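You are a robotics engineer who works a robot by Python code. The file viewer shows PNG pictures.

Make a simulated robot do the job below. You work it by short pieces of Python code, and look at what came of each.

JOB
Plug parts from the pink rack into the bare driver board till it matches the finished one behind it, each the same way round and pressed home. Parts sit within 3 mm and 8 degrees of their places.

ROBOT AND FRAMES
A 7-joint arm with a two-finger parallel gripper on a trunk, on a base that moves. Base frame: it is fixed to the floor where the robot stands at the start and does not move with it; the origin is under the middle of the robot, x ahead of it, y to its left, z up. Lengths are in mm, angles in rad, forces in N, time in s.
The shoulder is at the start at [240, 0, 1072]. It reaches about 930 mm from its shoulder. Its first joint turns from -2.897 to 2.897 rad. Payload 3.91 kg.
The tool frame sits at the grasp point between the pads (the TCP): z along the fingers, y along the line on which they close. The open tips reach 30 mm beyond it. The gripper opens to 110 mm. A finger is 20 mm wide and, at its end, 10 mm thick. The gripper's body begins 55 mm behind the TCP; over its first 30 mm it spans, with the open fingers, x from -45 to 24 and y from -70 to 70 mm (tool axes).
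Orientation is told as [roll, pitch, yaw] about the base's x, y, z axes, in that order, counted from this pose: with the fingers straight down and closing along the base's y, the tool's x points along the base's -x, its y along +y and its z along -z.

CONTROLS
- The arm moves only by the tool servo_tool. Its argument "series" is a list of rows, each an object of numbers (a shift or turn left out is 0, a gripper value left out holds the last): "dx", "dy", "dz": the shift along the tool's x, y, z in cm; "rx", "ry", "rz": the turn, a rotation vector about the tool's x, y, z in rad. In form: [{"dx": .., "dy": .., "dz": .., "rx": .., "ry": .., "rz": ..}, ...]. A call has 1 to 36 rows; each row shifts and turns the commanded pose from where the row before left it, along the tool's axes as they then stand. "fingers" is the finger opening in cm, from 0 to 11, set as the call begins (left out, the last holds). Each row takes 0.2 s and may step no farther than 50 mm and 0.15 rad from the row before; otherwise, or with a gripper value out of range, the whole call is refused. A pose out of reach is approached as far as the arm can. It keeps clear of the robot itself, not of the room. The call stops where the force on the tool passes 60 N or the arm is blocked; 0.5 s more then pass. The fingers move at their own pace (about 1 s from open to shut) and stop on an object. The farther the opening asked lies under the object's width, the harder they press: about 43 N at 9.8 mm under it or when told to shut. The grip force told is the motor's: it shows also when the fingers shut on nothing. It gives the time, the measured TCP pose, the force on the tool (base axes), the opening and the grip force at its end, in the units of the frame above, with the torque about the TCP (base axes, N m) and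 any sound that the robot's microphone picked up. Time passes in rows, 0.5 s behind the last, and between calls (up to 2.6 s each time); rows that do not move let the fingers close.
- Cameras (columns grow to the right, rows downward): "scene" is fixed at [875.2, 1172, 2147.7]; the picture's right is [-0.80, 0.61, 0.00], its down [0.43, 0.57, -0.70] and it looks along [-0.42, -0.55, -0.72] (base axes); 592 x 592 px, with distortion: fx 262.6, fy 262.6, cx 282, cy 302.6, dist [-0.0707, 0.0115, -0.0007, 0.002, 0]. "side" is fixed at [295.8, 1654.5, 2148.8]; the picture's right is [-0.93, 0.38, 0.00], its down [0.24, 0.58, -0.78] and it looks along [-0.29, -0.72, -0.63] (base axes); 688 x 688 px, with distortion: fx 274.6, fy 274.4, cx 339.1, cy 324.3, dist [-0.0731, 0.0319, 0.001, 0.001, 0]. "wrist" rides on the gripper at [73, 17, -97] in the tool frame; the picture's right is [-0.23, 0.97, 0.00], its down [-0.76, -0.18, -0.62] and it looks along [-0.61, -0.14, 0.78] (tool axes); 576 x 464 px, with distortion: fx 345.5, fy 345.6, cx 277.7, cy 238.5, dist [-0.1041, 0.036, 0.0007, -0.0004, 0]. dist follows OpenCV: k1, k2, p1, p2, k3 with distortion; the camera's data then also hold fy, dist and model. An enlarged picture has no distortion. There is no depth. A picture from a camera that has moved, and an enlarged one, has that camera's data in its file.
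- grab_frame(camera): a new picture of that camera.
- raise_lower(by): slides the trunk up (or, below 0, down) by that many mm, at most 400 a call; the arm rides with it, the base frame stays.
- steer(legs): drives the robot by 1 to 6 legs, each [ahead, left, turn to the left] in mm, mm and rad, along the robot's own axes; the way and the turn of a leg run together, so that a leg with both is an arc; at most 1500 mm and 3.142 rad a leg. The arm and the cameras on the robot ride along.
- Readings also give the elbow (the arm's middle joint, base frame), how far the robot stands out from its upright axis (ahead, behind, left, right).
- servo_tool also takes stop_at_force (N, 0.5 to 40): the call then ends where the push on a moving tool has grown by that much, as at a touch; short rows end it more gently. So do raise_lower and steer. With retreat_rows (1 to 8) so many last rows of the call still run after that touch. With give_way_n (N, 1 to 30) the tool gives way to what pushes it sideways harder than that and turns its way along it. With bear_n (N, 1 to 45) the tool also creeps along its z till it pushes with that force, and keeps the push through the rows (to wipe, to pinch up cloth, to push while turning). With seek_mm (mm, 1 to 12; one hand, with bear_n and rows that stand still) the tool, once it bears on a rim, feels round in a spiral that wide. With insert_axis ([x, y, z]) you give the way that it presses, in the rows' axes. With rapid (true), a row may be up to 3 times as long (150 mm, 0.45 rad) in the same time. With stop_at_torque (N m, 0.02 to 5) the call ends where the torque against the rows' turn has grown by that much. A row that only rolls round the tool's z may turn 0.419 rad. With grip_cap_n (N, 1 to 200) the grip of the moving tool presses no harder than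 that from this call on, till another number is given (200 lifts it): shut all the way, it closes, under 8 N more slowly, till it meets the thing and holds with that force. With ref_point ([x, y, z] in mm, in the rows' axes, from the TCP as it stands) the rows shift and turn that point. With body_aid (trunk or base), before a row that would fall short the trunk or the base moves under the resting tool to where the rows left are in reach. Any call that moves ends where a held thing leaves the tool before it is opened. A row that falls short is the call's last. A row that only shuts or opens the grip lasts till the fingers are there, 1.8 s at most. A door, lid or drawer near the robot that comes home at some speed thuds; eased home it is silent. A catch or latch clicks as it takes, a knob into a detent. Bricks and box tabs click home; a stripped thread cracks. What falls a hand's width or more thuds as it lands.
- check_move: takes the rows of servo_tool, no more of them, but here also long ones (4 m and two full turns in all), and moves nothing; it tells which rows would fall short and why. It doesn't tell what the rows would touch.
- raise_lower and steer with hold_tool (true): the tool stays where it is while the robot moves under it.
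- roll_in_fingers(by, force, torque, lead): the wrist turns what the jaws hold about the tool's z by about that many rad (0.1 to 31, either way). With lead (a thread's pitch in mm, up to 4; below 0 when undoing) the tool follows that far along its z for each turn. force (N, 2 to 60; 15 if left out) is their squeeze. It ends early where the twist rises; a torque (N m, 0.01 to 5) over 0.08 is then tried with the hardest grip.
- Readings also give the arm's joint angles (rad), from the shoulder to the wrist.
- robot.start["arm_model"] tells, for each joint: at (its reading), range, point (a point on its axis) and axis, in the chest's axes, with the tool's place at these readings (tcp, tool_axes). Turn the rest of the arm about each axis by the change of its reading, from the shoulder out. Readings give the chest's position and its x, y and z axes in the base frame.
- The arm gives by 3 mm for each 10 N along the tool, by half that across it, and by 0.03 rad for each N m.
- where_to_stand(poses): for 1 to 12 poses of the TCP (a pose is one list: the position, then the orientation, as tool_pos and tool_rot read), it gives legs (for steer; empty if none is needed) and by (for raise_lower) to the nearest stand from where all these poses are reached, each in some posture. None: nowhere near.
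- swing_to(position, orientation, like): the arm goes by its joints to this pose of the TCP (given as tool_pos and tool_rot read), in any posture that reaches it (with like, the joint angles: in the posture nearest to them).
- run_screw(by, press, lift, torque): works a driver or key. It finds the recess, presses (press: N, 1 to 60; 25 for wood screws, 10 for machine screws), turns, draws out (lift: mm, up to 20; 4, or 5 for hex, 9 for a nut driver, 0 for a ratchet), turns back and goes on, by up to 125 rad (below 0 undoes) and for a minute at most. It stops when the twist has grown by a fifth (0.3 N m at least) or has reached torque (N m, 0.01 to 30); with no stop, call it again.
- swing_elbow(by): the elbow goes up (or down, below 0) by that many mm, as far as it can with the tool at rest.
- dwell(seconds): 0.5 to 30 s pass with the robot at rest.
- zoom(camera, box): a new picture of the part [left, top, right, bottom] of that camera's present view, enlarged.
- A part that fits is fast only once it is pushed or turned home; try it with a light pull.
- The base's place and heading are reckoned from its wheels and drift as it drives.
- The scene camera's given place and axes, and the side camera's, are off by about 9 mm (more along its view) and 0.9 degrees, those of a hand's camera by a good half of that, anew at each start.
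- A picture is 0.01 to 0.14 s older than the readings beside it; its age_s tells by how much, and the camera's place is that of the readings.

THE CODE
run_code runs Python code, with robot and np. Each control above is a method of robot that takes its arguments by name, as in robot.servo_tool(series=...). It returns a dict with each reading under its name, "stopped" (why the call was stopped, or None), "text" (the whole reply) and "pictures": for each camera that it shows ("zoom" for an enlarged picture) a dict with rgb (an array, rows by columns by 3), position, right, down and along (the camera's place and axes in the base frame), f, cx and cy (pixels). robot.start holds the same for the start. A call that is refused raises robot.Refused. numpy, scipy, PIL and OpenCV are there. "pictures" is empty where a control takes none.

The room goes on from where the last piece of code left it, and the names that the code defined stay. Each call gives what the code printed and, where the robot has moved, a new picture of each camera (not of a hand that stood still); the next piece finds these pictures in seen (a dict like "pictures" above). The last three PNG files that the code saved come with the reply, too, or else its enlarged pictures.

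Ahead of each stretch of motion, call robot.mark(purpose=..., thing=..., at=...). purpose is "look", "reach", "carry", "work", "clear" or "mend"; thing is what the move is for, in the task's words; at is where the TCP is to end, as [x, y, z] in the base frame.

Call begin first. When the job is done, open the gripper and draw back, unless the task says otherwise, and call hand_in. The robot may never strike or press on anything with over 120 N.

Request:
begin()

```text
The code runs in /workdir/runs/start0.
clock: 0.0
tool_pos: [297.1, -412.5, 1033.9]
tool_rot: [-0.001, 0.0, 0.0]
wrist_force: [0.6, -0.4, 0.1]
ft_torque: [-0.01, -0.01, -0.03]
opening: 110.2
grip_force: 0.0
joint angles: [0.349, 1.953, 1.353, 1.998, 1.134, 1.597, 0.745]
elbow: [538.4, -144.2, 1215.2]
trunk travel left (down, up): [-587.0, 95.0]
robot x, y, heading: [-1.8, -1.0, -0.002]
stands out: [615.0, 340.0, 340.0, 483.0]
chest position: [139.8, 1.1, 1072.8]
chest axes: [[1.0, 0.0, 0.0], [0.0, 1.0, 0.0], [0.0, 0.0, 1.0]]
at 0 s; pictures: scene, wrist, side
```

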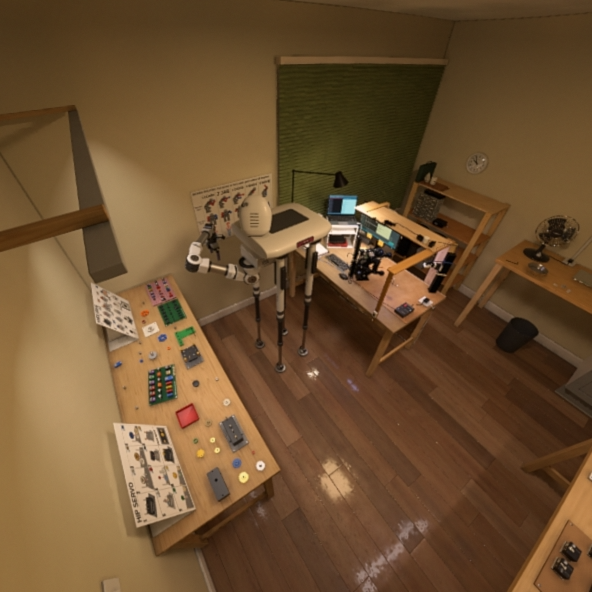

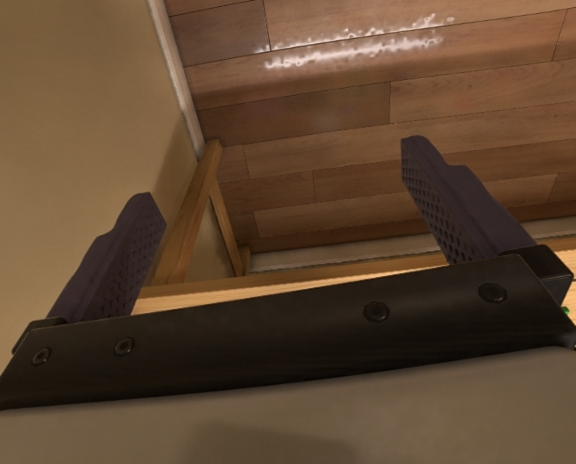

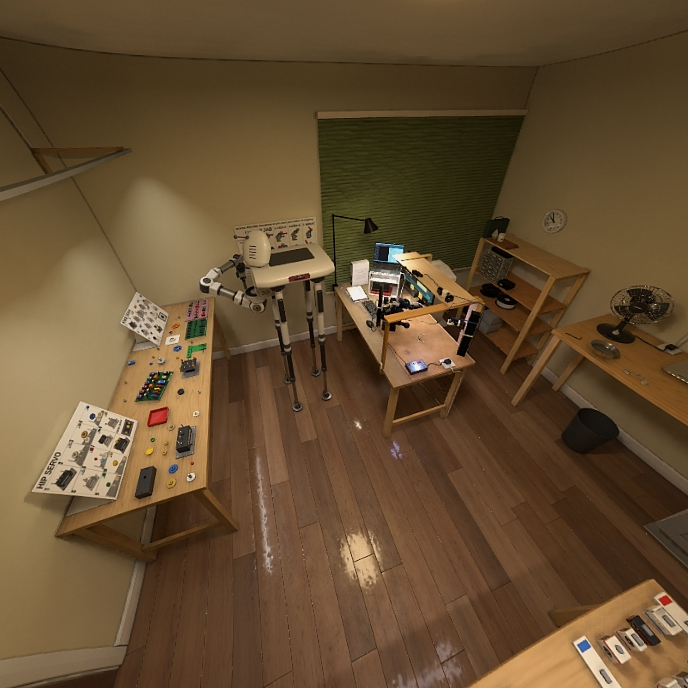

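```python
from PIL import Image
import cv2, json
print(robot.start.keys())
print(robot.start['arm_model'])
for k,v in robot.start['pictures'].items():
    print(k,{a:b for a,b in v.items() if a!='rgb'})
r=robot.zoom(camera='scene',box=[125,265,225,365]); Image.fromarray(r['pictures']['zoom']['rgb']).save('a.png')
print({a:b for a,b in r['pictures']['zoom'].items() if a!='rgb'}, r['pictures']['zoom']['rgb'].shape)
r=robot.zoom(camera='scene',box=[120,335,220,435]); Image.fromarray(r['pictures']['zoom']['rgb']).save('b.png')
r=robot.zoom(camera='side',box=[120,290,235,405]); Image.fromarray(r['pictures']['zoom']['rgb']).save('c.png')
```

```text
dict_keys(['stopped', 'text', 'clock', 'tool_pos', 'tool_rot', 'wrist_force', 'ft_torque', 'opening', 'grip_force', 'joint angles', 'elbow', 'trunk travel left (down, up)', 'robot x, y, heading', 'stands out', 'chest position', 'chest axes', 'pictures', 'arm_model'])
{'at': [0.34907, 1.95372, 1.35298, 1.99927, 1.13377, 1.59785, 0.74491], 'range': [[-2.86234, 2.86234], [-1.15192, 2.16421], [-2.56563, 2.56563], [0.03491, 2.56563], [-2.86234, 2.86234], [-2.00713, 2.00713], [-3.00197, 3.00197]], 'point': [[100.0, 0.0, 100.0], [100.0, 0.0, 0.0], [194.1, -34.3, 40.3], [399.3, -145.6, 141.6], [336.6, -246.9, 159.6], [156.7, -412.8, 166.2], [156.7, -412.8, 96.2]], 'axis': [[0.0, 0.0, -1.0], [-0.3421, -0.9397, 0.0], [0.8716, -0.3173, 0.3736], [0.2688, -0.3278, -0.9057], [-0.735, -0.6776, 0.0271], [0.6778, -0.7352, -0.0001], [-0.0001, 0.0, -1.0]], 'slides': [False, False, False, False, False, False, False], 'tcp': [156.7, -412.8, -38.8], 'tool_axes': [[-1.0, 0.0001, 0.0001], [0.0001, 1.0, 0.0], [-0.0001, 0.0, -1.0]]}
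scene {'position': array([ 875.2, 1172. , 2147.7]), 'right': array([-0.7956,  0.6059,  0.    ]), 'down': array([ 0.4343,  0.5702, -0.6973]), 'along': array([-0.4225, -0.5548, -0.7168]), 'f': 262.6, 'cx': 282.0, 'cy': 302.6, 'fy': 262.6, 'dist': array([-0.0707,  0.0115, -0.0007,  0.002 ,  0.    ]), 'model': 'radial', 'age_s': 0.037}
wrist {'position': array([ 223.4, -395.4, 1130.6]), 'right': array([2.269e-01, 9.739e-01, 1.000e-04]), 'down': array([ 0.7614, -0.1775,  0.6236]), 'along': array([ 0.6073, -0.1414, -0.7817]), 'f': 345.5, 'cx': 277.7, 'cy': 238.5, 'fy': 345.6, 'dist': array([-0.1041,  0.036 ,  0.0007, -0.0004,  0.    ]), 'model': 'radial', 'age_s': 0.028}
side {'position': array([ 295.8, 1654.5, 2148.8]), 'right': array([-0.9268,  0.3756,  0.    ]), 'down': array([ 0.2362,  0.5829, -0.7775]), 'along': array([-0.292 , -0.7206, -0.6289]), 'f': 274.6, 'cx': 339.1, 'cy': 324.3, 'fy': 274.4, 'dist': array([-0.0731,  0.0319,  0.001 ,  0.001 ,  0.    ]), 'model': 'radial', 'age_s': 0.081}
{'position': array([ 875.2, 1172. , 2147.7]), 'right': array([-0.7956,  0.6059,  0.    ]), 'down': array([ 0.4343,  0.5702, -0.6973]), 'along': array([-0.4225, -0.5548, -0.7168]), 'f': 1478.8, 'cx': 914.2, 'cy': 223.0, 'age_s': 0.037} (592, 592, 3)
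at 0 s; pictures: a.png, b.png, c.png
```

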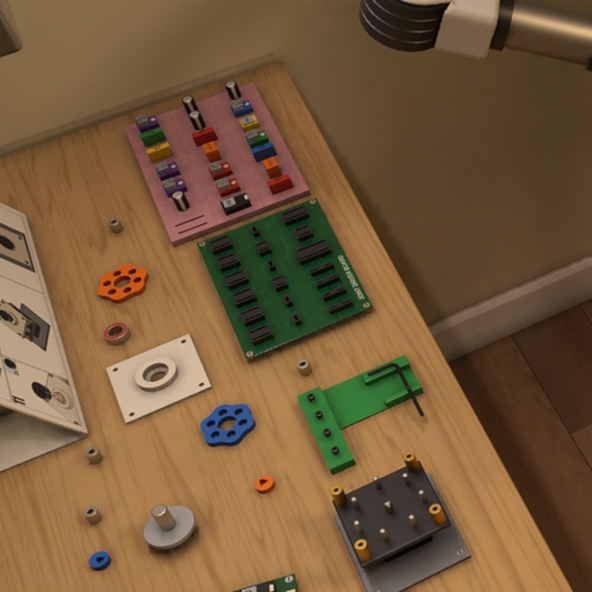

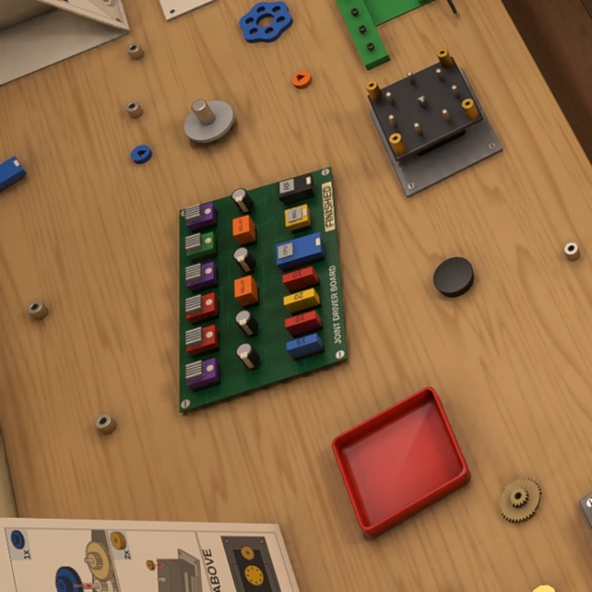

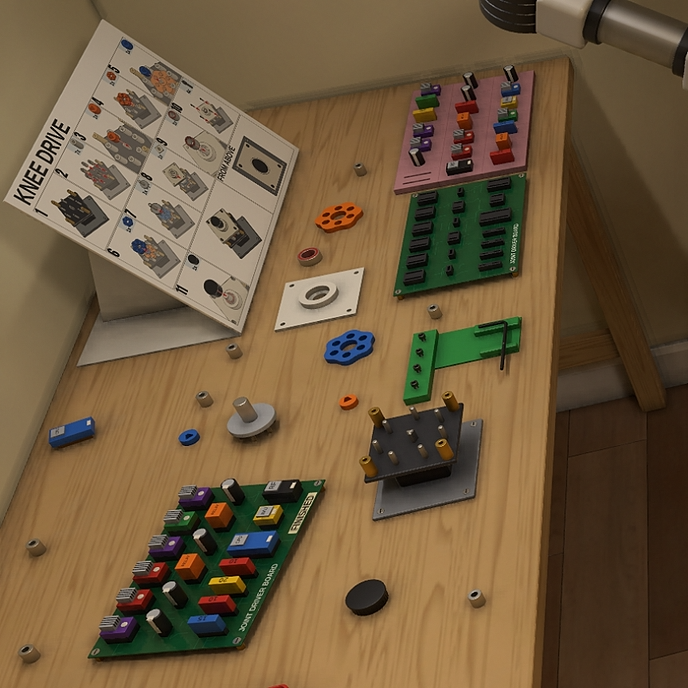

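```python
def zm(cam,box,name,scale=None):
    r=robot.zoom(camera=cam,box=box); p=r['pictures']['zoom']
    im=Image.fromarray(p['rgb'])
    if scale: im=im.resize((int(im.width*scale),int(im.height*scale)),Image.LANCZOS)
    im.save(name); return p
Z={}
Z['s_rack']=zm('scene',[140,273,182,315],'a.png',1.6)
Z['s_fin']=zm('scene',[140,361,186,407],'b.png',1.6)
Z['d_fin']=zm('side',[132,364,178,410],'c.png',1.4)
```

```text
at 0 s; pictures: a.png, b.png, c.png
```

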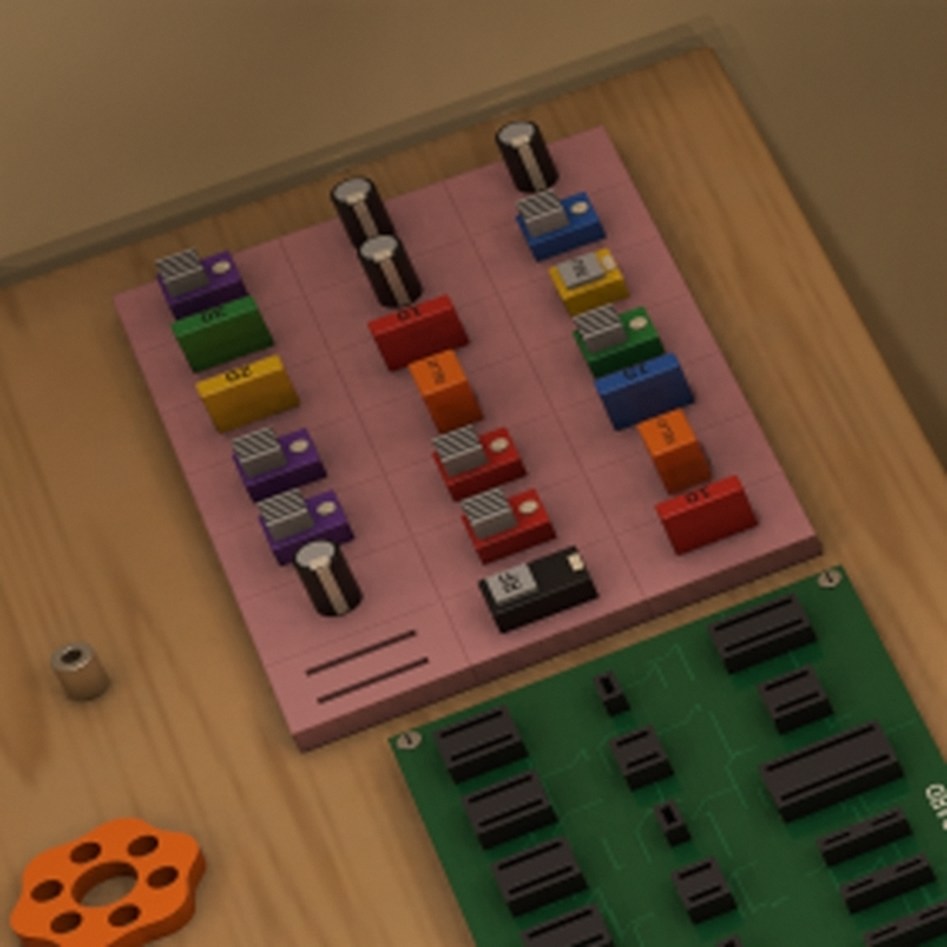

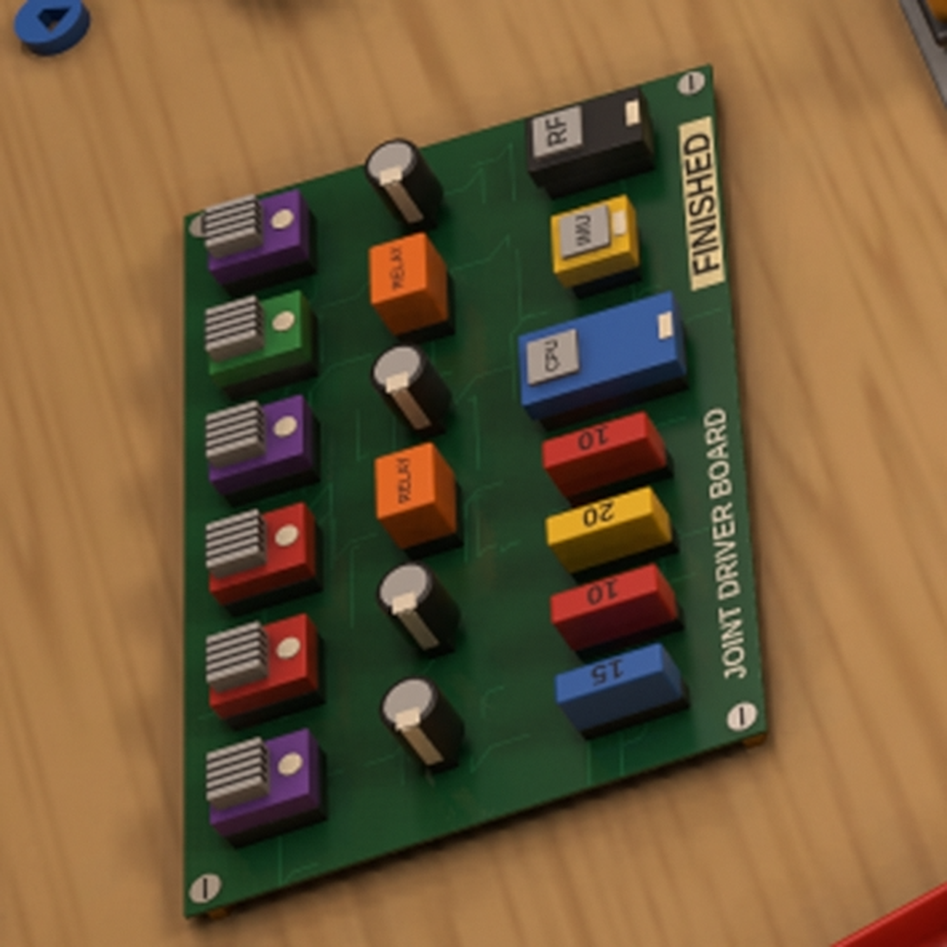

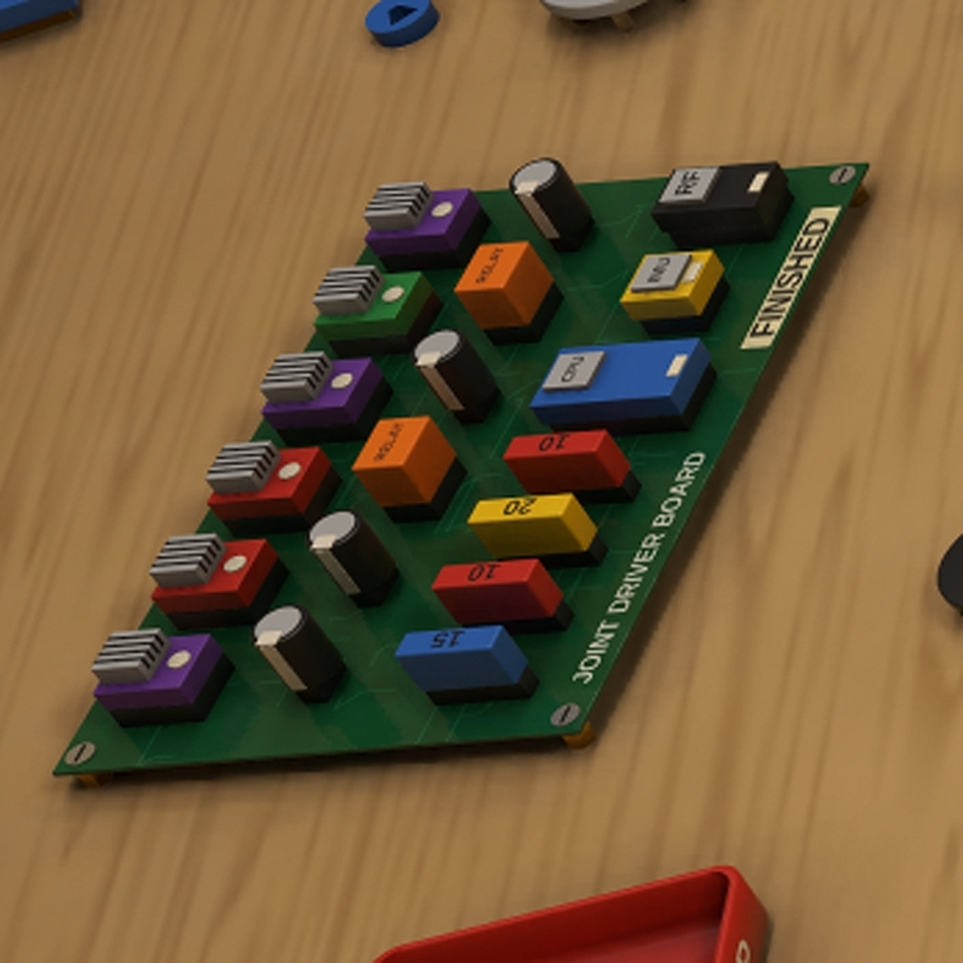

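```python
Z['d_rack']=zm('side',[180,294,215,329],'a.png',1.4)
Z['s_bare']=zm('scene',[152,293,192,333],'b.png',1.6)
Z['d_cpu']=zm('side',[120,350,144,374],'c.png',1.0)
```

```text
at 0 s; pictures: a.png, b.png, c.png
```

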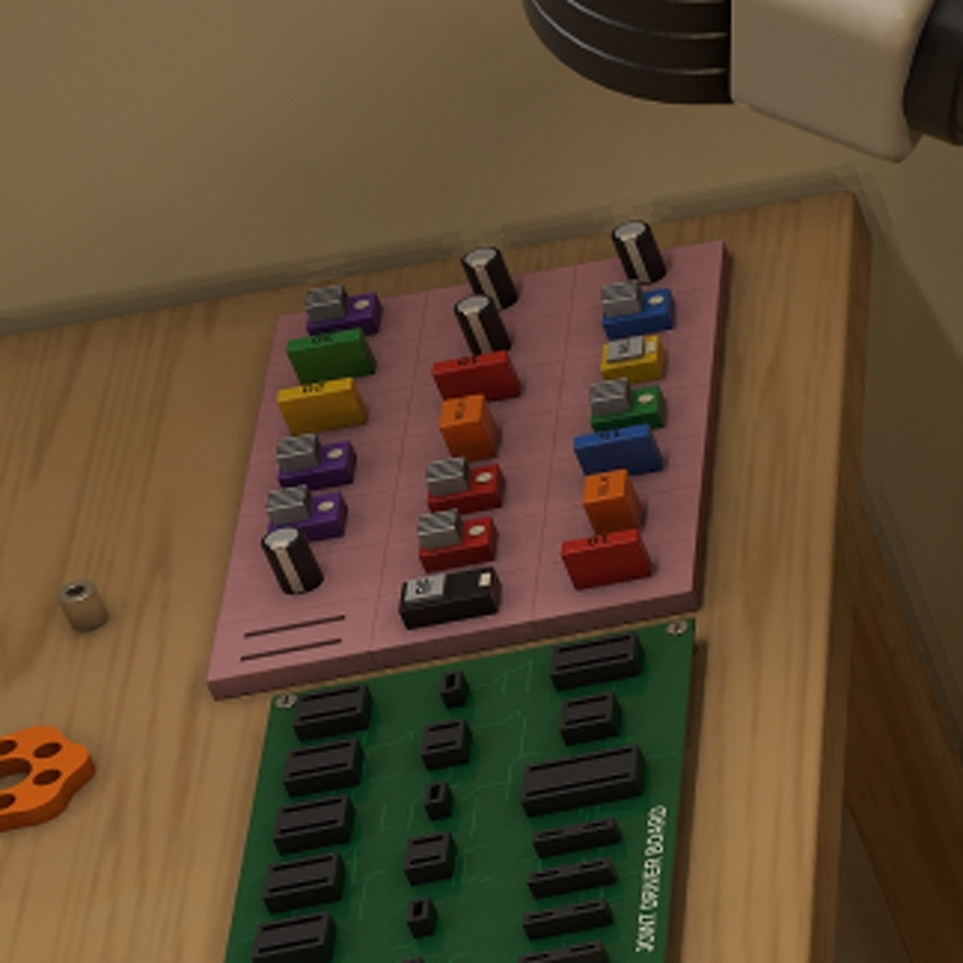

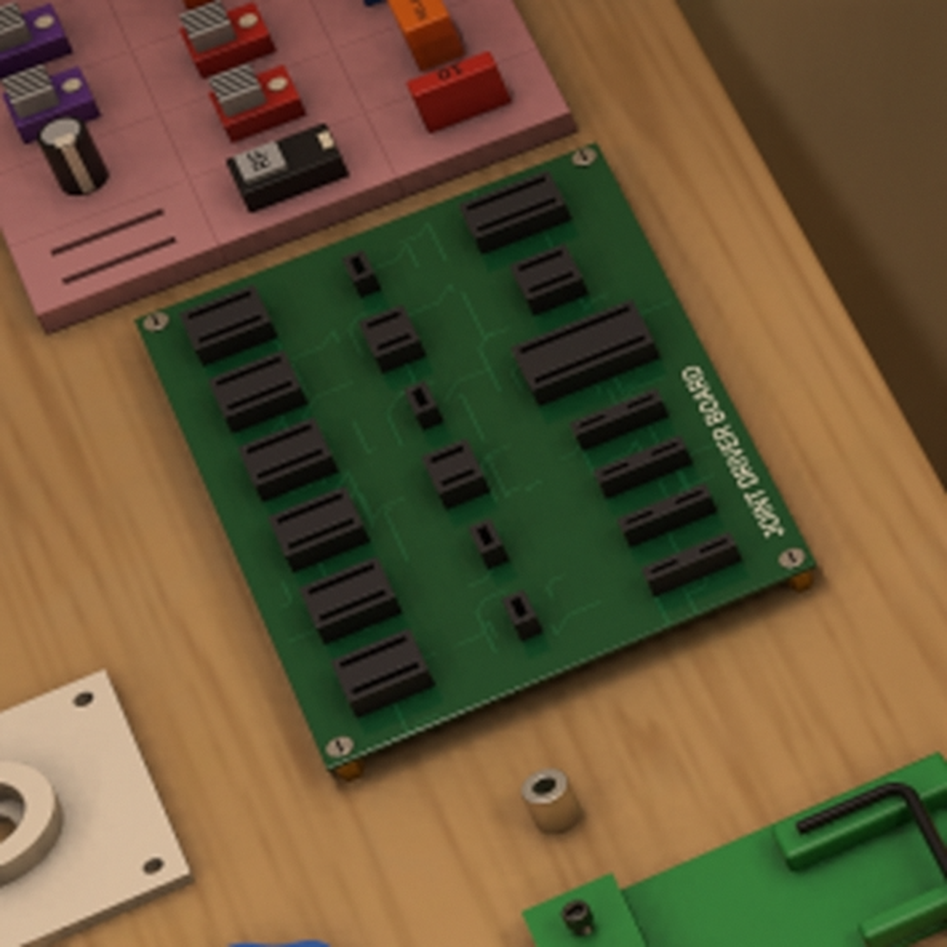

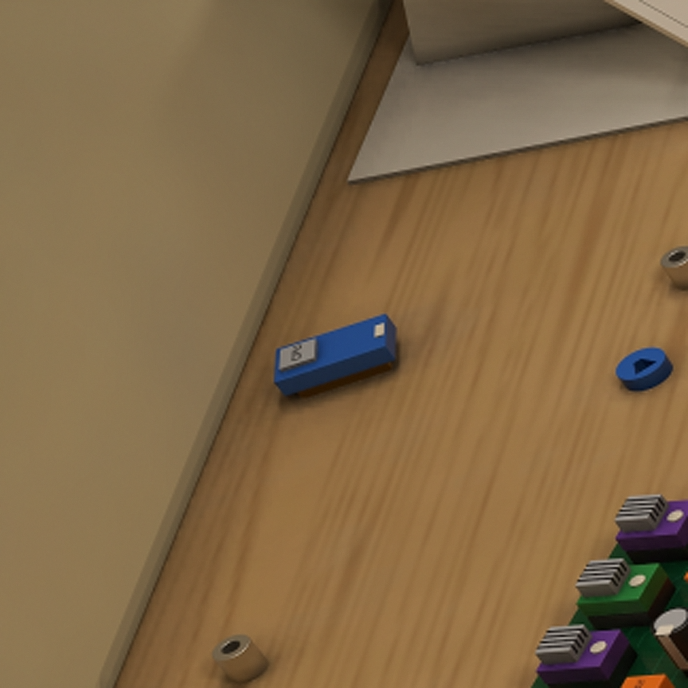

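```python
np.set_printoptions(precision=2,suppress=True,linewidth=160)
def ray(p,u,v,s=1.0):
    u=(u+0.5)/s-0.5; v=(v+0.5)/s-0.5
    x=(u-p['cx'])/p['f']; y=(v-p['cy'])/p.get('fy',p['f'])
    if 'dist' in p and p['dist'] is not None:
        K=np.array([[p['f'],0,p['cx']],[0,p.get('fy',p['f']),p['cy']],[0,0,1]])
        x,y=cv2.undistortPointsIter(np.array([[[u,v]]],float),K,np.array(p['dist']),None,None,(3,50,1e-9))[0,0]
    d=x*np.array(p['right'])+y*np.array(p['down'])+np.array(p['along'])
    return np.array(p['position'],float),d/np.linalg.norm(d)
def tri(*rays):
    A=np.zeros((3,3));b=np.zeros(3)
    for o,d in rays:
        M=np.eye(3)-np.outer(d,d);A+=M;b+=M@o
    X=np.linalg.solve(A,b)
    return X,[float(np.linalg.norm(np.cross(X-o,d))) for o,d in rays]
def onz(r,z):
    o,d=r; return o+d*(z-o[2])/d[2]
Z['d_bare']=zm('side',[180,312,215,347],'a.png',1.4)
Z['s_cpu']=zm('scene',[108,354,130,376],'b.png',1.0)
prs=[('bareA','s_bare',1.6,(585,157),'d_rack',1.4,(677,628)),('bareB','s_bare',1.6,(155,321),'d_rack',1.4,(285,701)),
('r1','s_rack',1.6,(603,127),'d_rack',1.4,(722,241)),('r2','s_rack',1.6,(114,298),'d_rack',1.4,(279,317)),('r3','s_rack',1.6,(299,735),'d_rack',1.4,(209,684)),('r4','s_rack',1.6,(820,535),'d_rack',1.4,(694,594)),
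('f1','s_fin',1.6,(691,82),'d_fin',1.4,(842,176)),('f2','s_fin',1.6,(741,716),'d_fin',1.4,(565,714)),('f3','s_fin',1.6,(204,887),'d_fin',1.4,(79,753))]
for n,a,sa,pa,b,sb,pb in prs:
    print(n,*tri(ray(Z[a],*pa,sa),ray(Z[b],*pb,sb)))
```

```text
bareA [ 662.26 -444.08  744.67] [6.385492786326178, 6.3854927863260915]
bareB [ 808.31 -457.79  741.96] [5.231564425759786, 5.23156442575993]
r1 [ 637.95 -736.74  743.74] [6.635952958360196, 6.6359529583604]
r2 [ 818.74 -753.27  740.62] [5.534882914679197, 5.534882914679698]
r3 [ 837.56 -484.75  739.77] [5.046847888313428, 5.046847888313276]
r4 [ 656.18 -471.01  741.27] [6.262405719046013, 6.262405719045704]
f1 [902.15  93.34 737.54] [4.392107570034855, 4.392107570034901]
f2 [967.79 303.99 735.89] [4.455926251596505, 4.455926251596757]
f3 [1108.74  259.18  733.12] [3.5192223521508876, 3.519222352150975]
at 0 s; pictures: a.png, b.png
```

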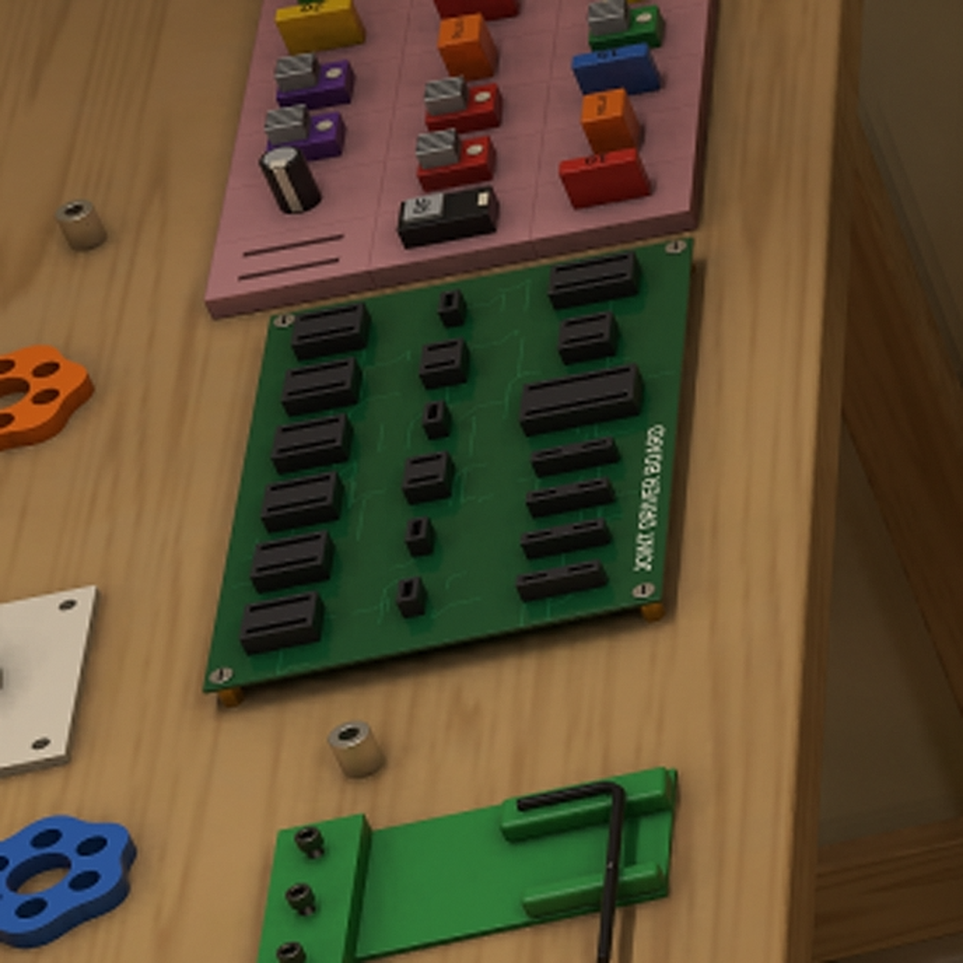

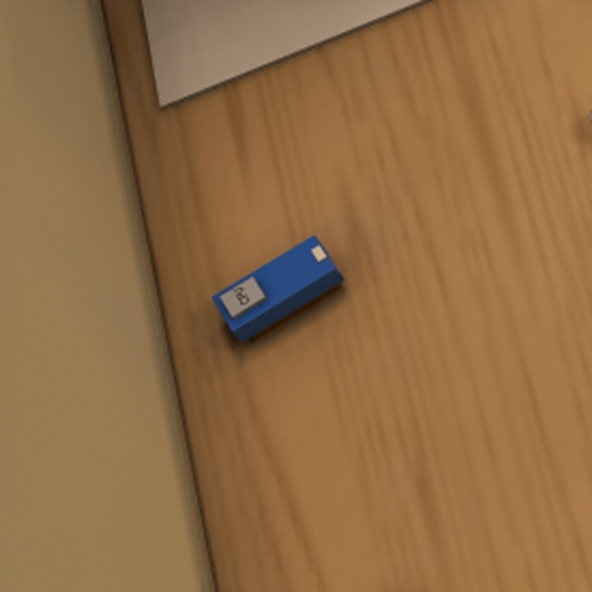

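```python
prs=[('bareC','s_bare',1.6,(339,746),'d_bare',1.4,(221,676)),('bareD','s_bare',1.6,(792,558),'d_bare',1.4,(643,591)),
('cpu tag','s_cpu',1,(319,253),'d_cpu',1,(379,329)),('cpu lab','s_cpu',1,(242,296),'d_cpu',1,(297,352)),('sheetfoot','s_cpu',1,(161,106),'d_cpu',1,(349,180)),
('table corner','s_rack',1.6,(710,50),'d_rack',1.4,(852,193))]
for n,a,sa,pa,b,sb,pb in prs:
    print(n,*tri(ray(Z[a],*pa,sa),ray(Z[b],*pb,sb)))
S=robot.start['pictures']
Z['s_all']=zm('scene',[80,190,340,450],'a.png',1.6)
Z['d_all']=zm('side',[100,210,360,470],'b.png',1.4)
```

```text
bareC [ 824.57 -239.51  739.76] [5.008745389492286, 5.008745389492278]
bareD [ 678.62 -226.09  742.83] [6.2201595930146, 6.2201595930149685]
cpu tag [1172.21 -123.41  738.76] [3.134405129267692, 3.134405129267724]
cpu lab [1204.7  -120.15  739.55] [3.0082876115896844, 3.0082876115895885]
sheetfoot [1215.35 -267.96  720.77] [2.939804606861351, 2.9398046068613093]
table corner [ 585.41 -772.91  733.02] [7.465838841735316, 7.465838841735408]
at 0 s; pictures: a.png, b.png
```

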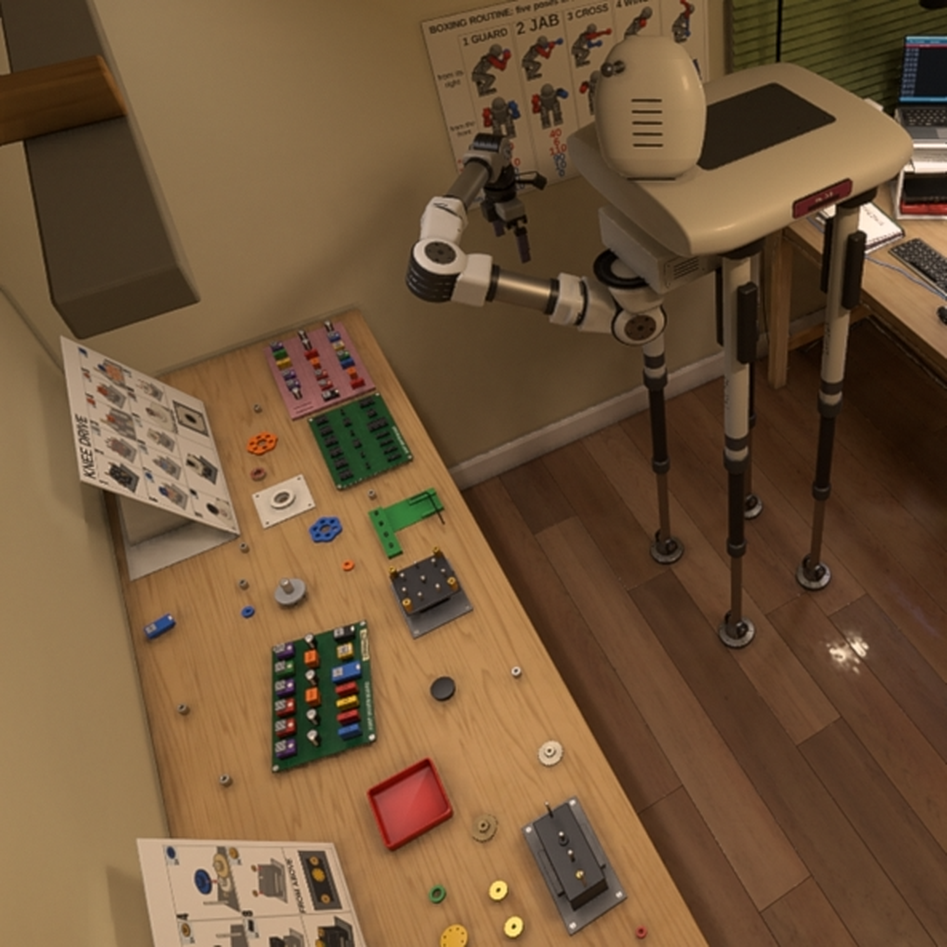

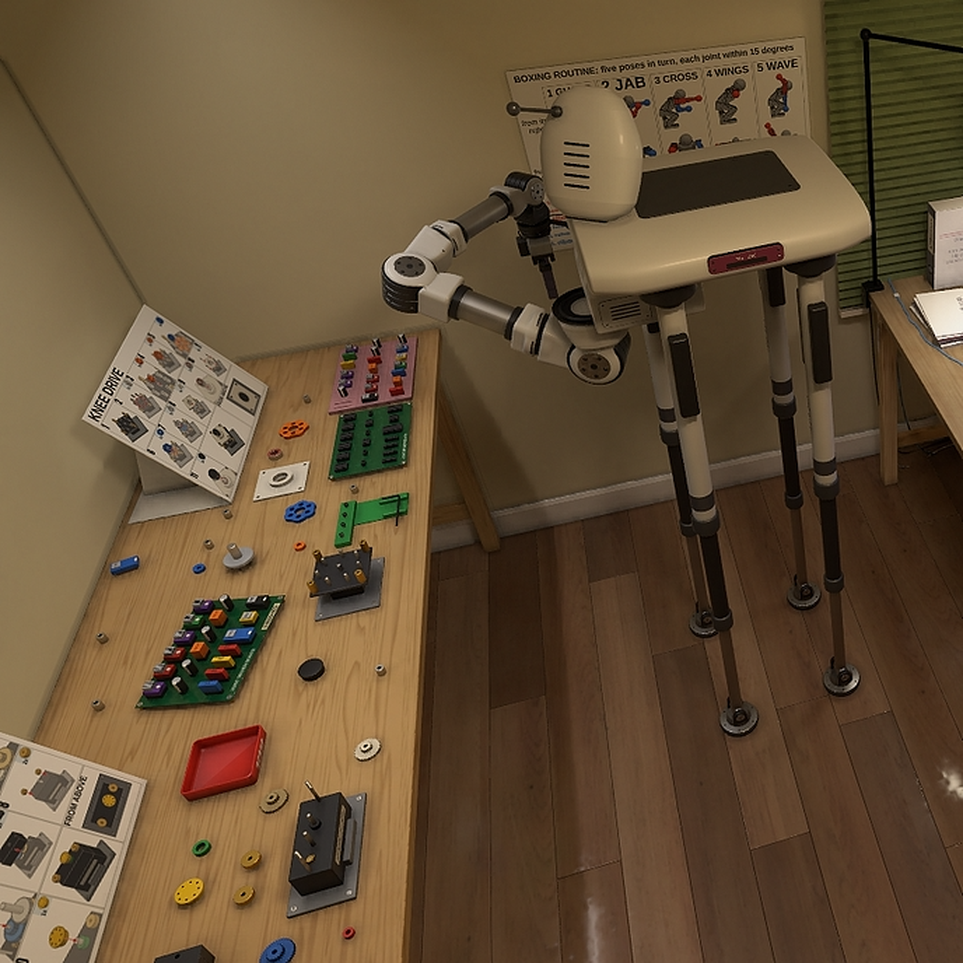

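```python
Z['s_grip']=zm('scene',[190,215,240,265],'a.png',1.5)
Z['d_grip']=zm('side',[220,248,270,298],'b.png',1.3)
Z['w0']=zm('wrist',[20,60,560,400],'c.png',1.6)
print({a:b for a,b in Z['w0'].items() if a!='rgb'},Z['w0']['rgb'].shape)
for n,pa,pb in [('foot1',(736,632),(739,718)),('foot2',(813,575),(841,680)),('foot3',(667,549),(705,622)),('elbow',(436,253),(408,268))]:
    print(n,*tri(ray(Z['s_all'],*pa,1.6),ray(Z['d_all'],*pb,1.4)))
```

```text
{'position': array([ 223.4, -395.4, 1130.6]), 'right': array([0.23, 0.97, 0.  ]), 'down': array([ 0.76, -0.18,  0.62]), 'along': array([ 0.61, -0.14, -0.78]), 'f': 342.9, 'cx': 273.7, 'cy': 239.9, 'age_s': 0.028} (461, 576, 3)
foot1 [102.2  127.35 -59.78] [14.418571140431263, 14.418571140431157]
foot2 [-186.76  115.87  -58.11] [13.68989636641399, 13.689896366414057]
foot3 [ 108.19 -203.49  -37.79] [12.251681008954158, 12.251681008954591]
elbow [ 527.21 -150.75 1234.61] [5.090962597868625, 5.090962597868911]
at 0 s; pictures: a.png, b.png, c.png
```

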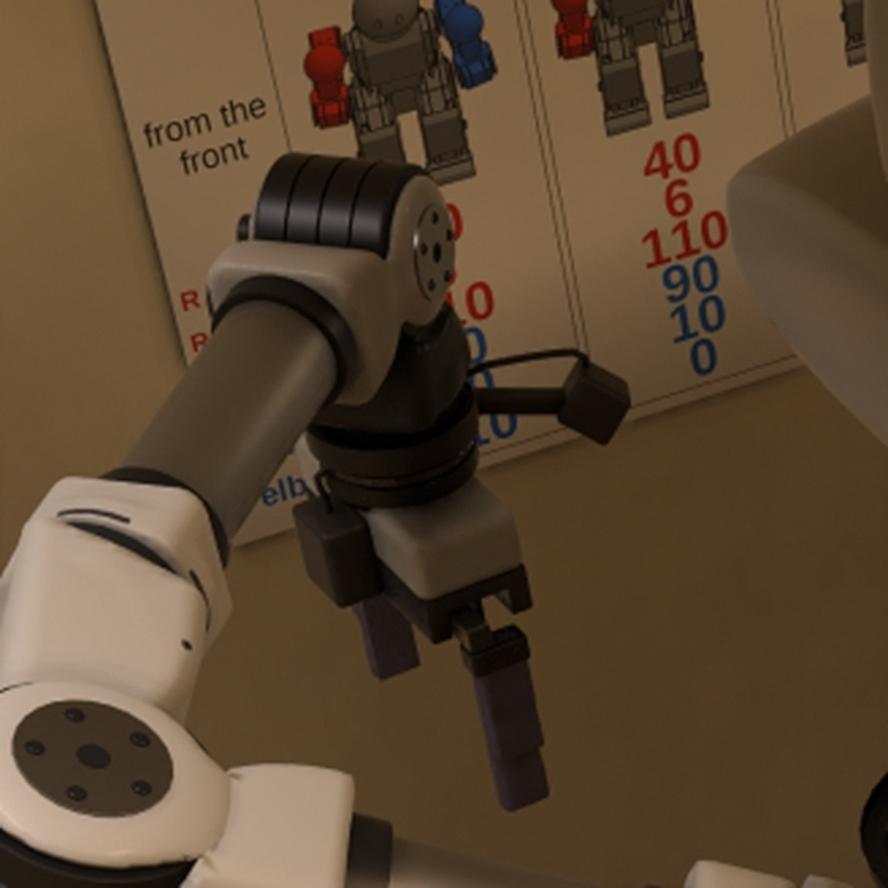

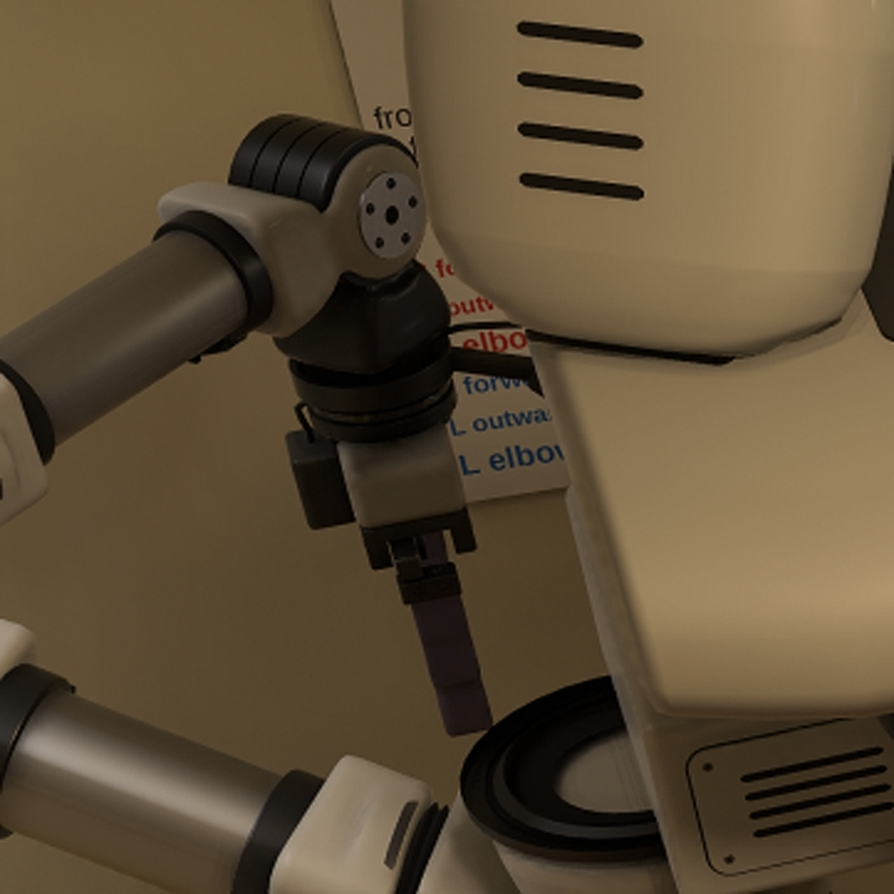

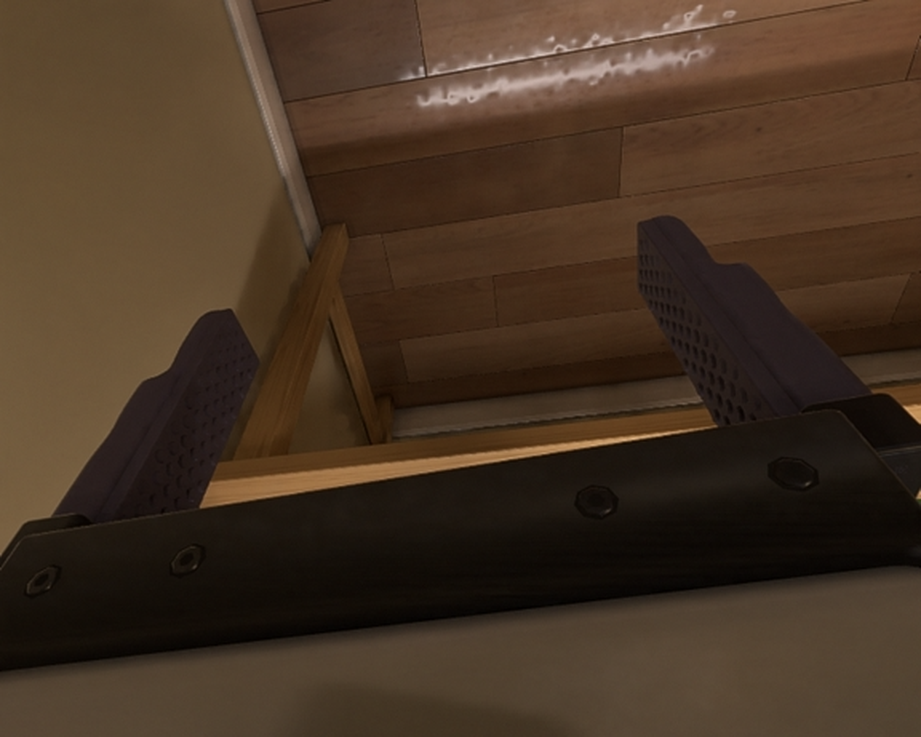

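```python
from scipy.spatial.transform import Rotation as Rot
from scipy.optimize import least_squares
for n,px,z in [('rwall',(252,0),0),('rwall',(320,228),0),('bwall',(393,408),0),('bwall',(921,350),0),('leg',(347,226),0),('edge',(209,479),750),('edge',(700,426),750)]:
    print(n,onz(ray(Z['w0'],*px,1.6),z))
AM=robot.start['arm_model']
def fk(q,chest=np.zeros(3),Rc=np.eye(3)):
    T=np.eye(4);pts=[]
    for i in range(7):
        a=np.array(AM['axis'][i]);a=a/np.linalg.norm(a);p=np.array(AM['point'][i])
        pts.append((T@np.r_[p,1])[:3])
        R=Rot.from_rotvec(a*(q[i]-AM['at'][i])).as_matrix()
        M=np.eye(4);M[:3,:3]=R;M[:3,3]=p-R@p;T=T@M
    tcp=(T@np.r_[AM['tcp'],1])[:3];R=T[:3,:3]@np.array(AM['tool_axes']).T
    return chest+Rc@tcp,Rc@R,[chest+Rc@p for p in pts]
R0=np.diag([-1.,1,-1])
def rpy2R(r): return Rot.from_euler('xyz',r).as_matrix()@R0
def R2rpy(R): return Rot.from_matrix(R@R0).as_euler('xyz')
print(fk(robot.start['joint angles'],np.array(robot.start['chest position'])))
th=np.radians(-5.2)
poses=[[x,y,790,0,0,th-np.pi/2] for x,y in [(680,-730),(800,-740),(700,-240),(820,-250)]]
print(robot.where_to_stand(poses=poses))
print(robot.where_to_stand(poses=poses+[[1190,-120,800,0,-0.3,0]]))
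```

```text
rwall [ 220.78 -718.04    0.  ]
rwall [ 626.18 -749.88    0.  ]
bwall [1154.91 -739.1     0.  ]
bwall [1270.17  605.96    0.  ]
leg [ 635.1  -691.92    0.  ]
edge [ 587.19 -722.38  750.  ]
edge [ 624.52 -234.8   750.  ]
(array([ 296.64, -412.18, 1034.05]), array([[-1., -0., -0.],
       [-0.,  1., -0.],
       [ 0., -0., -1.]]), [array([ 239.8,    1.1, 1172.8]), array([ 239.8,    1.1, 1072.8]), array([ 333.93,  -33.2 , 1113.03]), array([ 539.21, -144.51, 1214.16]), array([ 476.65, -245.89, 1232.24]), array([ 296.96, -412.01, 1239.04]), array([ 296.85, -412.07, 1169.05])])
{'stopped': None, 'text': 'legs: [[150.0, -300.0, 0.0], [0.0, 0.0, -0.262]]\nby: 0.0', 'legs': [[150.0, -300.0, 0.0], [0.0, 0.0, -0.262]], 'by': 0.0, 'pictures': {}}
{'stopped': None, 'text': 'legs: [[300.0, -300.0, 0.0]]\nby: -300.0', 'legs': [[300.0, -300.0, 0.0]], 'by': -300.0, 'pictures': {}}
at 0 s; pictures: scene, wrist, side
```

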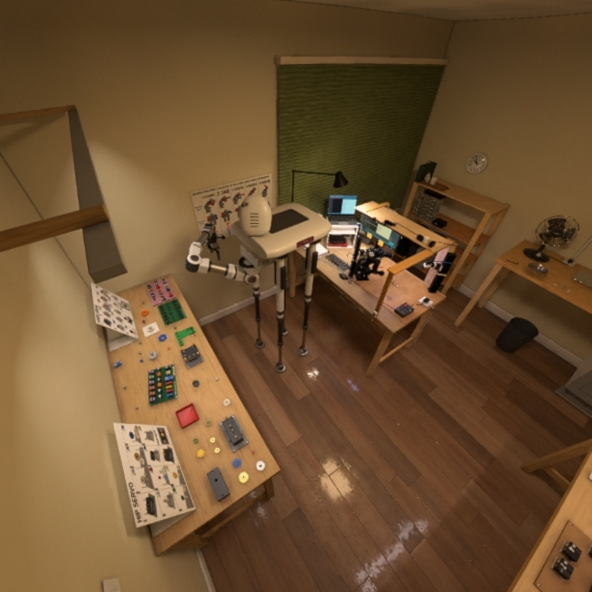

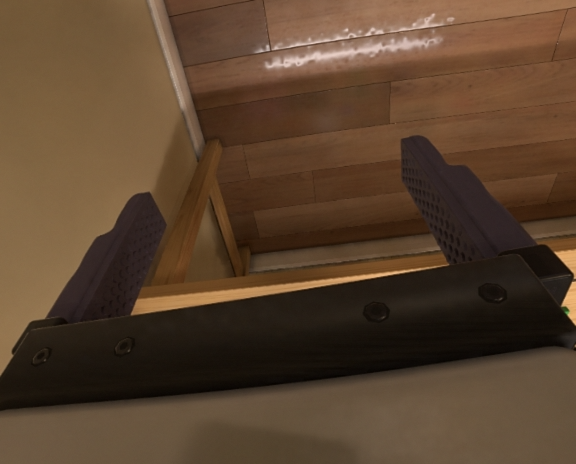

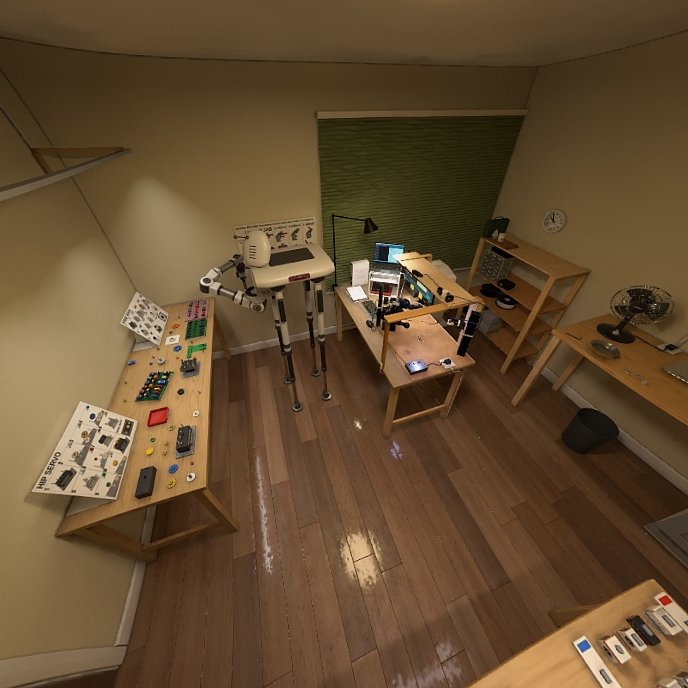

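```python
LOG=[]
def st(r,show=True):
    global last
    if 'tool_pos' in r: last=r
    LOG.append({k:v for k,v in r.items() if k!='pictures'})
    if show: print(r['text'])
    return r
last=robot.start
robot.mark(purpose='reach',thing='CPU module on the bench',at=[1185,-115,790])
r=st(robot.steer(legs=[[240,-50,0]]))
```

```text
clock: 2.1
tool_pos: [539.2, -462.5, 1033.3]
tool_rot: [-0.001, 0.0, 0.0]
wrist_force: [-0.9, -0.3, -0.2]
ft_torque: [0.01, 0.0, 0.01]
opening: 110.2
grip_force: 0.1
joint angles: [0.349, 1.953, 1.353, 2.0, 1.134, 1.597, 0.745]
elbow: [780.3, -196.7, 1212.9]
trunk travel left (down, up): [-587.0, 95.0]
robot x, y, heading: [242.6, -49.2, 0.004]
stands out: [615.0, 340.0, 340.0, 483.0]
chest position: [382.1, -50.9, 1072.8]
chest axes: [[1.0, -0.0004, -0.0003], [0.0004, 1.0, 0.0], [0.0003, 0.0, 1.0]]
at 2 s; pictures: scene, wrist, side
```

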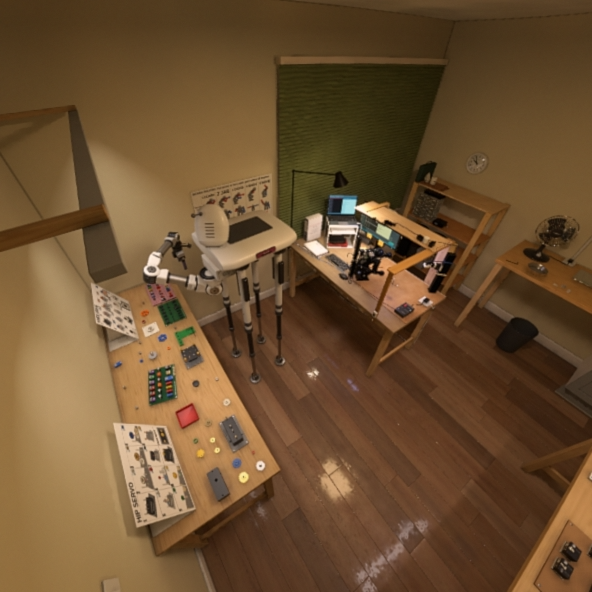

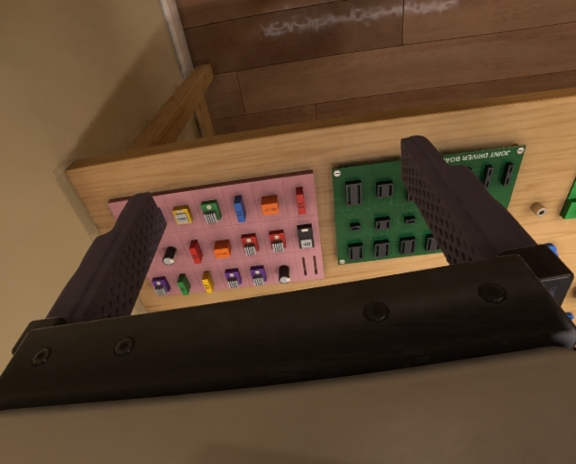

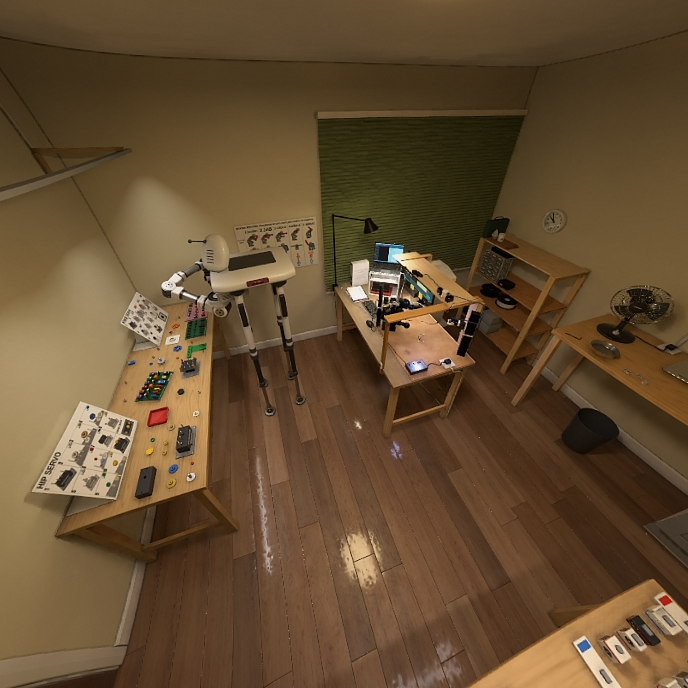

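```python
import time,pickle
def snap(box=(0,0,576,348),k=4,cam='wrist'):
    """stitch zooms into one pinhole picture, k times enlarged"""
    l,t,rr,b=box; tw,th_=576/k,464/k
    nx=max(1,int(np.ceil((rr-l-tw*0.14)/(tw*0.86)))); ny=max(1,int(np.ceil((b-t-th_*0.14)/(th_*0.86))))
    xs=np.linspace(l,rr-tw,nx) if nx>1 else [(l+rr-tw)/2]; ys=np.linspace(t,b-th_,ny) if ny>1 else [(t+b-th_)/2]
    tiles=[]
    for y in ys:
        for x in xs:
            x=float(np.clip(x,0,576-tw));y=float(np.clip(y,0,464-th_))
            tiles.append(robot.zoom(camera=cam,box=[int(round(x)),int(round(y)),int(round(x+tw)),int(round(y+th_))])['pictures']['zoom'])
    F=345.5*k
    ex=np.array([[(-p['cx'])/p['f'],(p['rgb'].shape[1]-1-p['cx'])/p['f'],(-p['cy'])/p['f'],(p['rgb'].shape[0]-1-p['cy'])/p['f']] for p in tiles])*F
    cx=-np.floor(ex[:,0].min());cy=-np.floor(ex[:,2].min());W=int(ex[:,1].max()+cx)+1;H=int(ex[:,3].max()+cy)+1
    acc=np.zeros((H,W,3),np.float32);wt=np.zeros((H,W),np.float32)
    for p in tiles:
        s=F/p['f'];M=np.array([[s,0,cx-s*p['cx']],[0,s,cy-s*p['cy']]])
        h,w=p['rgb'].shape[:2]
        w0=np.minimum.outer(np.minimum(np.arange(h),np.arange(h)[::-1]),np.minimum(np.arange(w),np.arange(w)[::-1])).astype(np.float32)**2+1e-3
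        ww=cv2.warpAffine(w0,M,(W,H)); acc+=cv2.warpAffine(p['rgb'].astype(np.float32),M,(W,H),flags=cv2.INTER_CUBIC,borderMode=cv2.BORDER_REPLICATE)*ww[...,None]; wt+=ww
    rgb=np.clip(acc/np.maximum(wt,1e-9)[...,None],0,255).astype(np.uint8)
    p=tiles[0]
    return dict(rgb=rgb,position=p['position'],right=p['right'],down=p['down'],along=p['along'],f=F,cx=cx,cy=cy,tp=np.array(last['tool_pos']),tr=np.array(last['tool_rot']),opening=last['opening'],n=len(tiles),poss=[q['position'] for q in tiles])
def show(p,name,crop=None,s=1.0,gain=1.0):
    a=p['rgb'] if isinstance(p,dict) else p
    if crop: a=a[crop[1]:crop[3],crop[0]:crop[2]]
    if gain!=1: a=(255*(a/255.)**(1/gain)).astype(np.uint8)
    im=Image.fromarray(a)
    if s!=1: im=im.resize((int(im.width*s),int(im.height*s)),Image.LANCZOS)
    im.save(name)
V={}
t=time.time(); V['v1']=snap((40,120,576,310),4); print(time.time()-t,V['v1']['rgb'].shape,V['v1']['n'],np.ptp(V['v1']['poss'],axis=0),V['v1']['position'])
show(V['v1'],'a.png',(0,0,1250,900),gain=1.2); show(V['v1'],'b.png',(1100,0,2350,900),gain=1.2)
```

```text
12.279632091522217 (837, 2286, 3) 10 [0. 0. 0.] [ 466.1 -445.4 1131.6]
at 2 s; pictures: a.png, b.png
```

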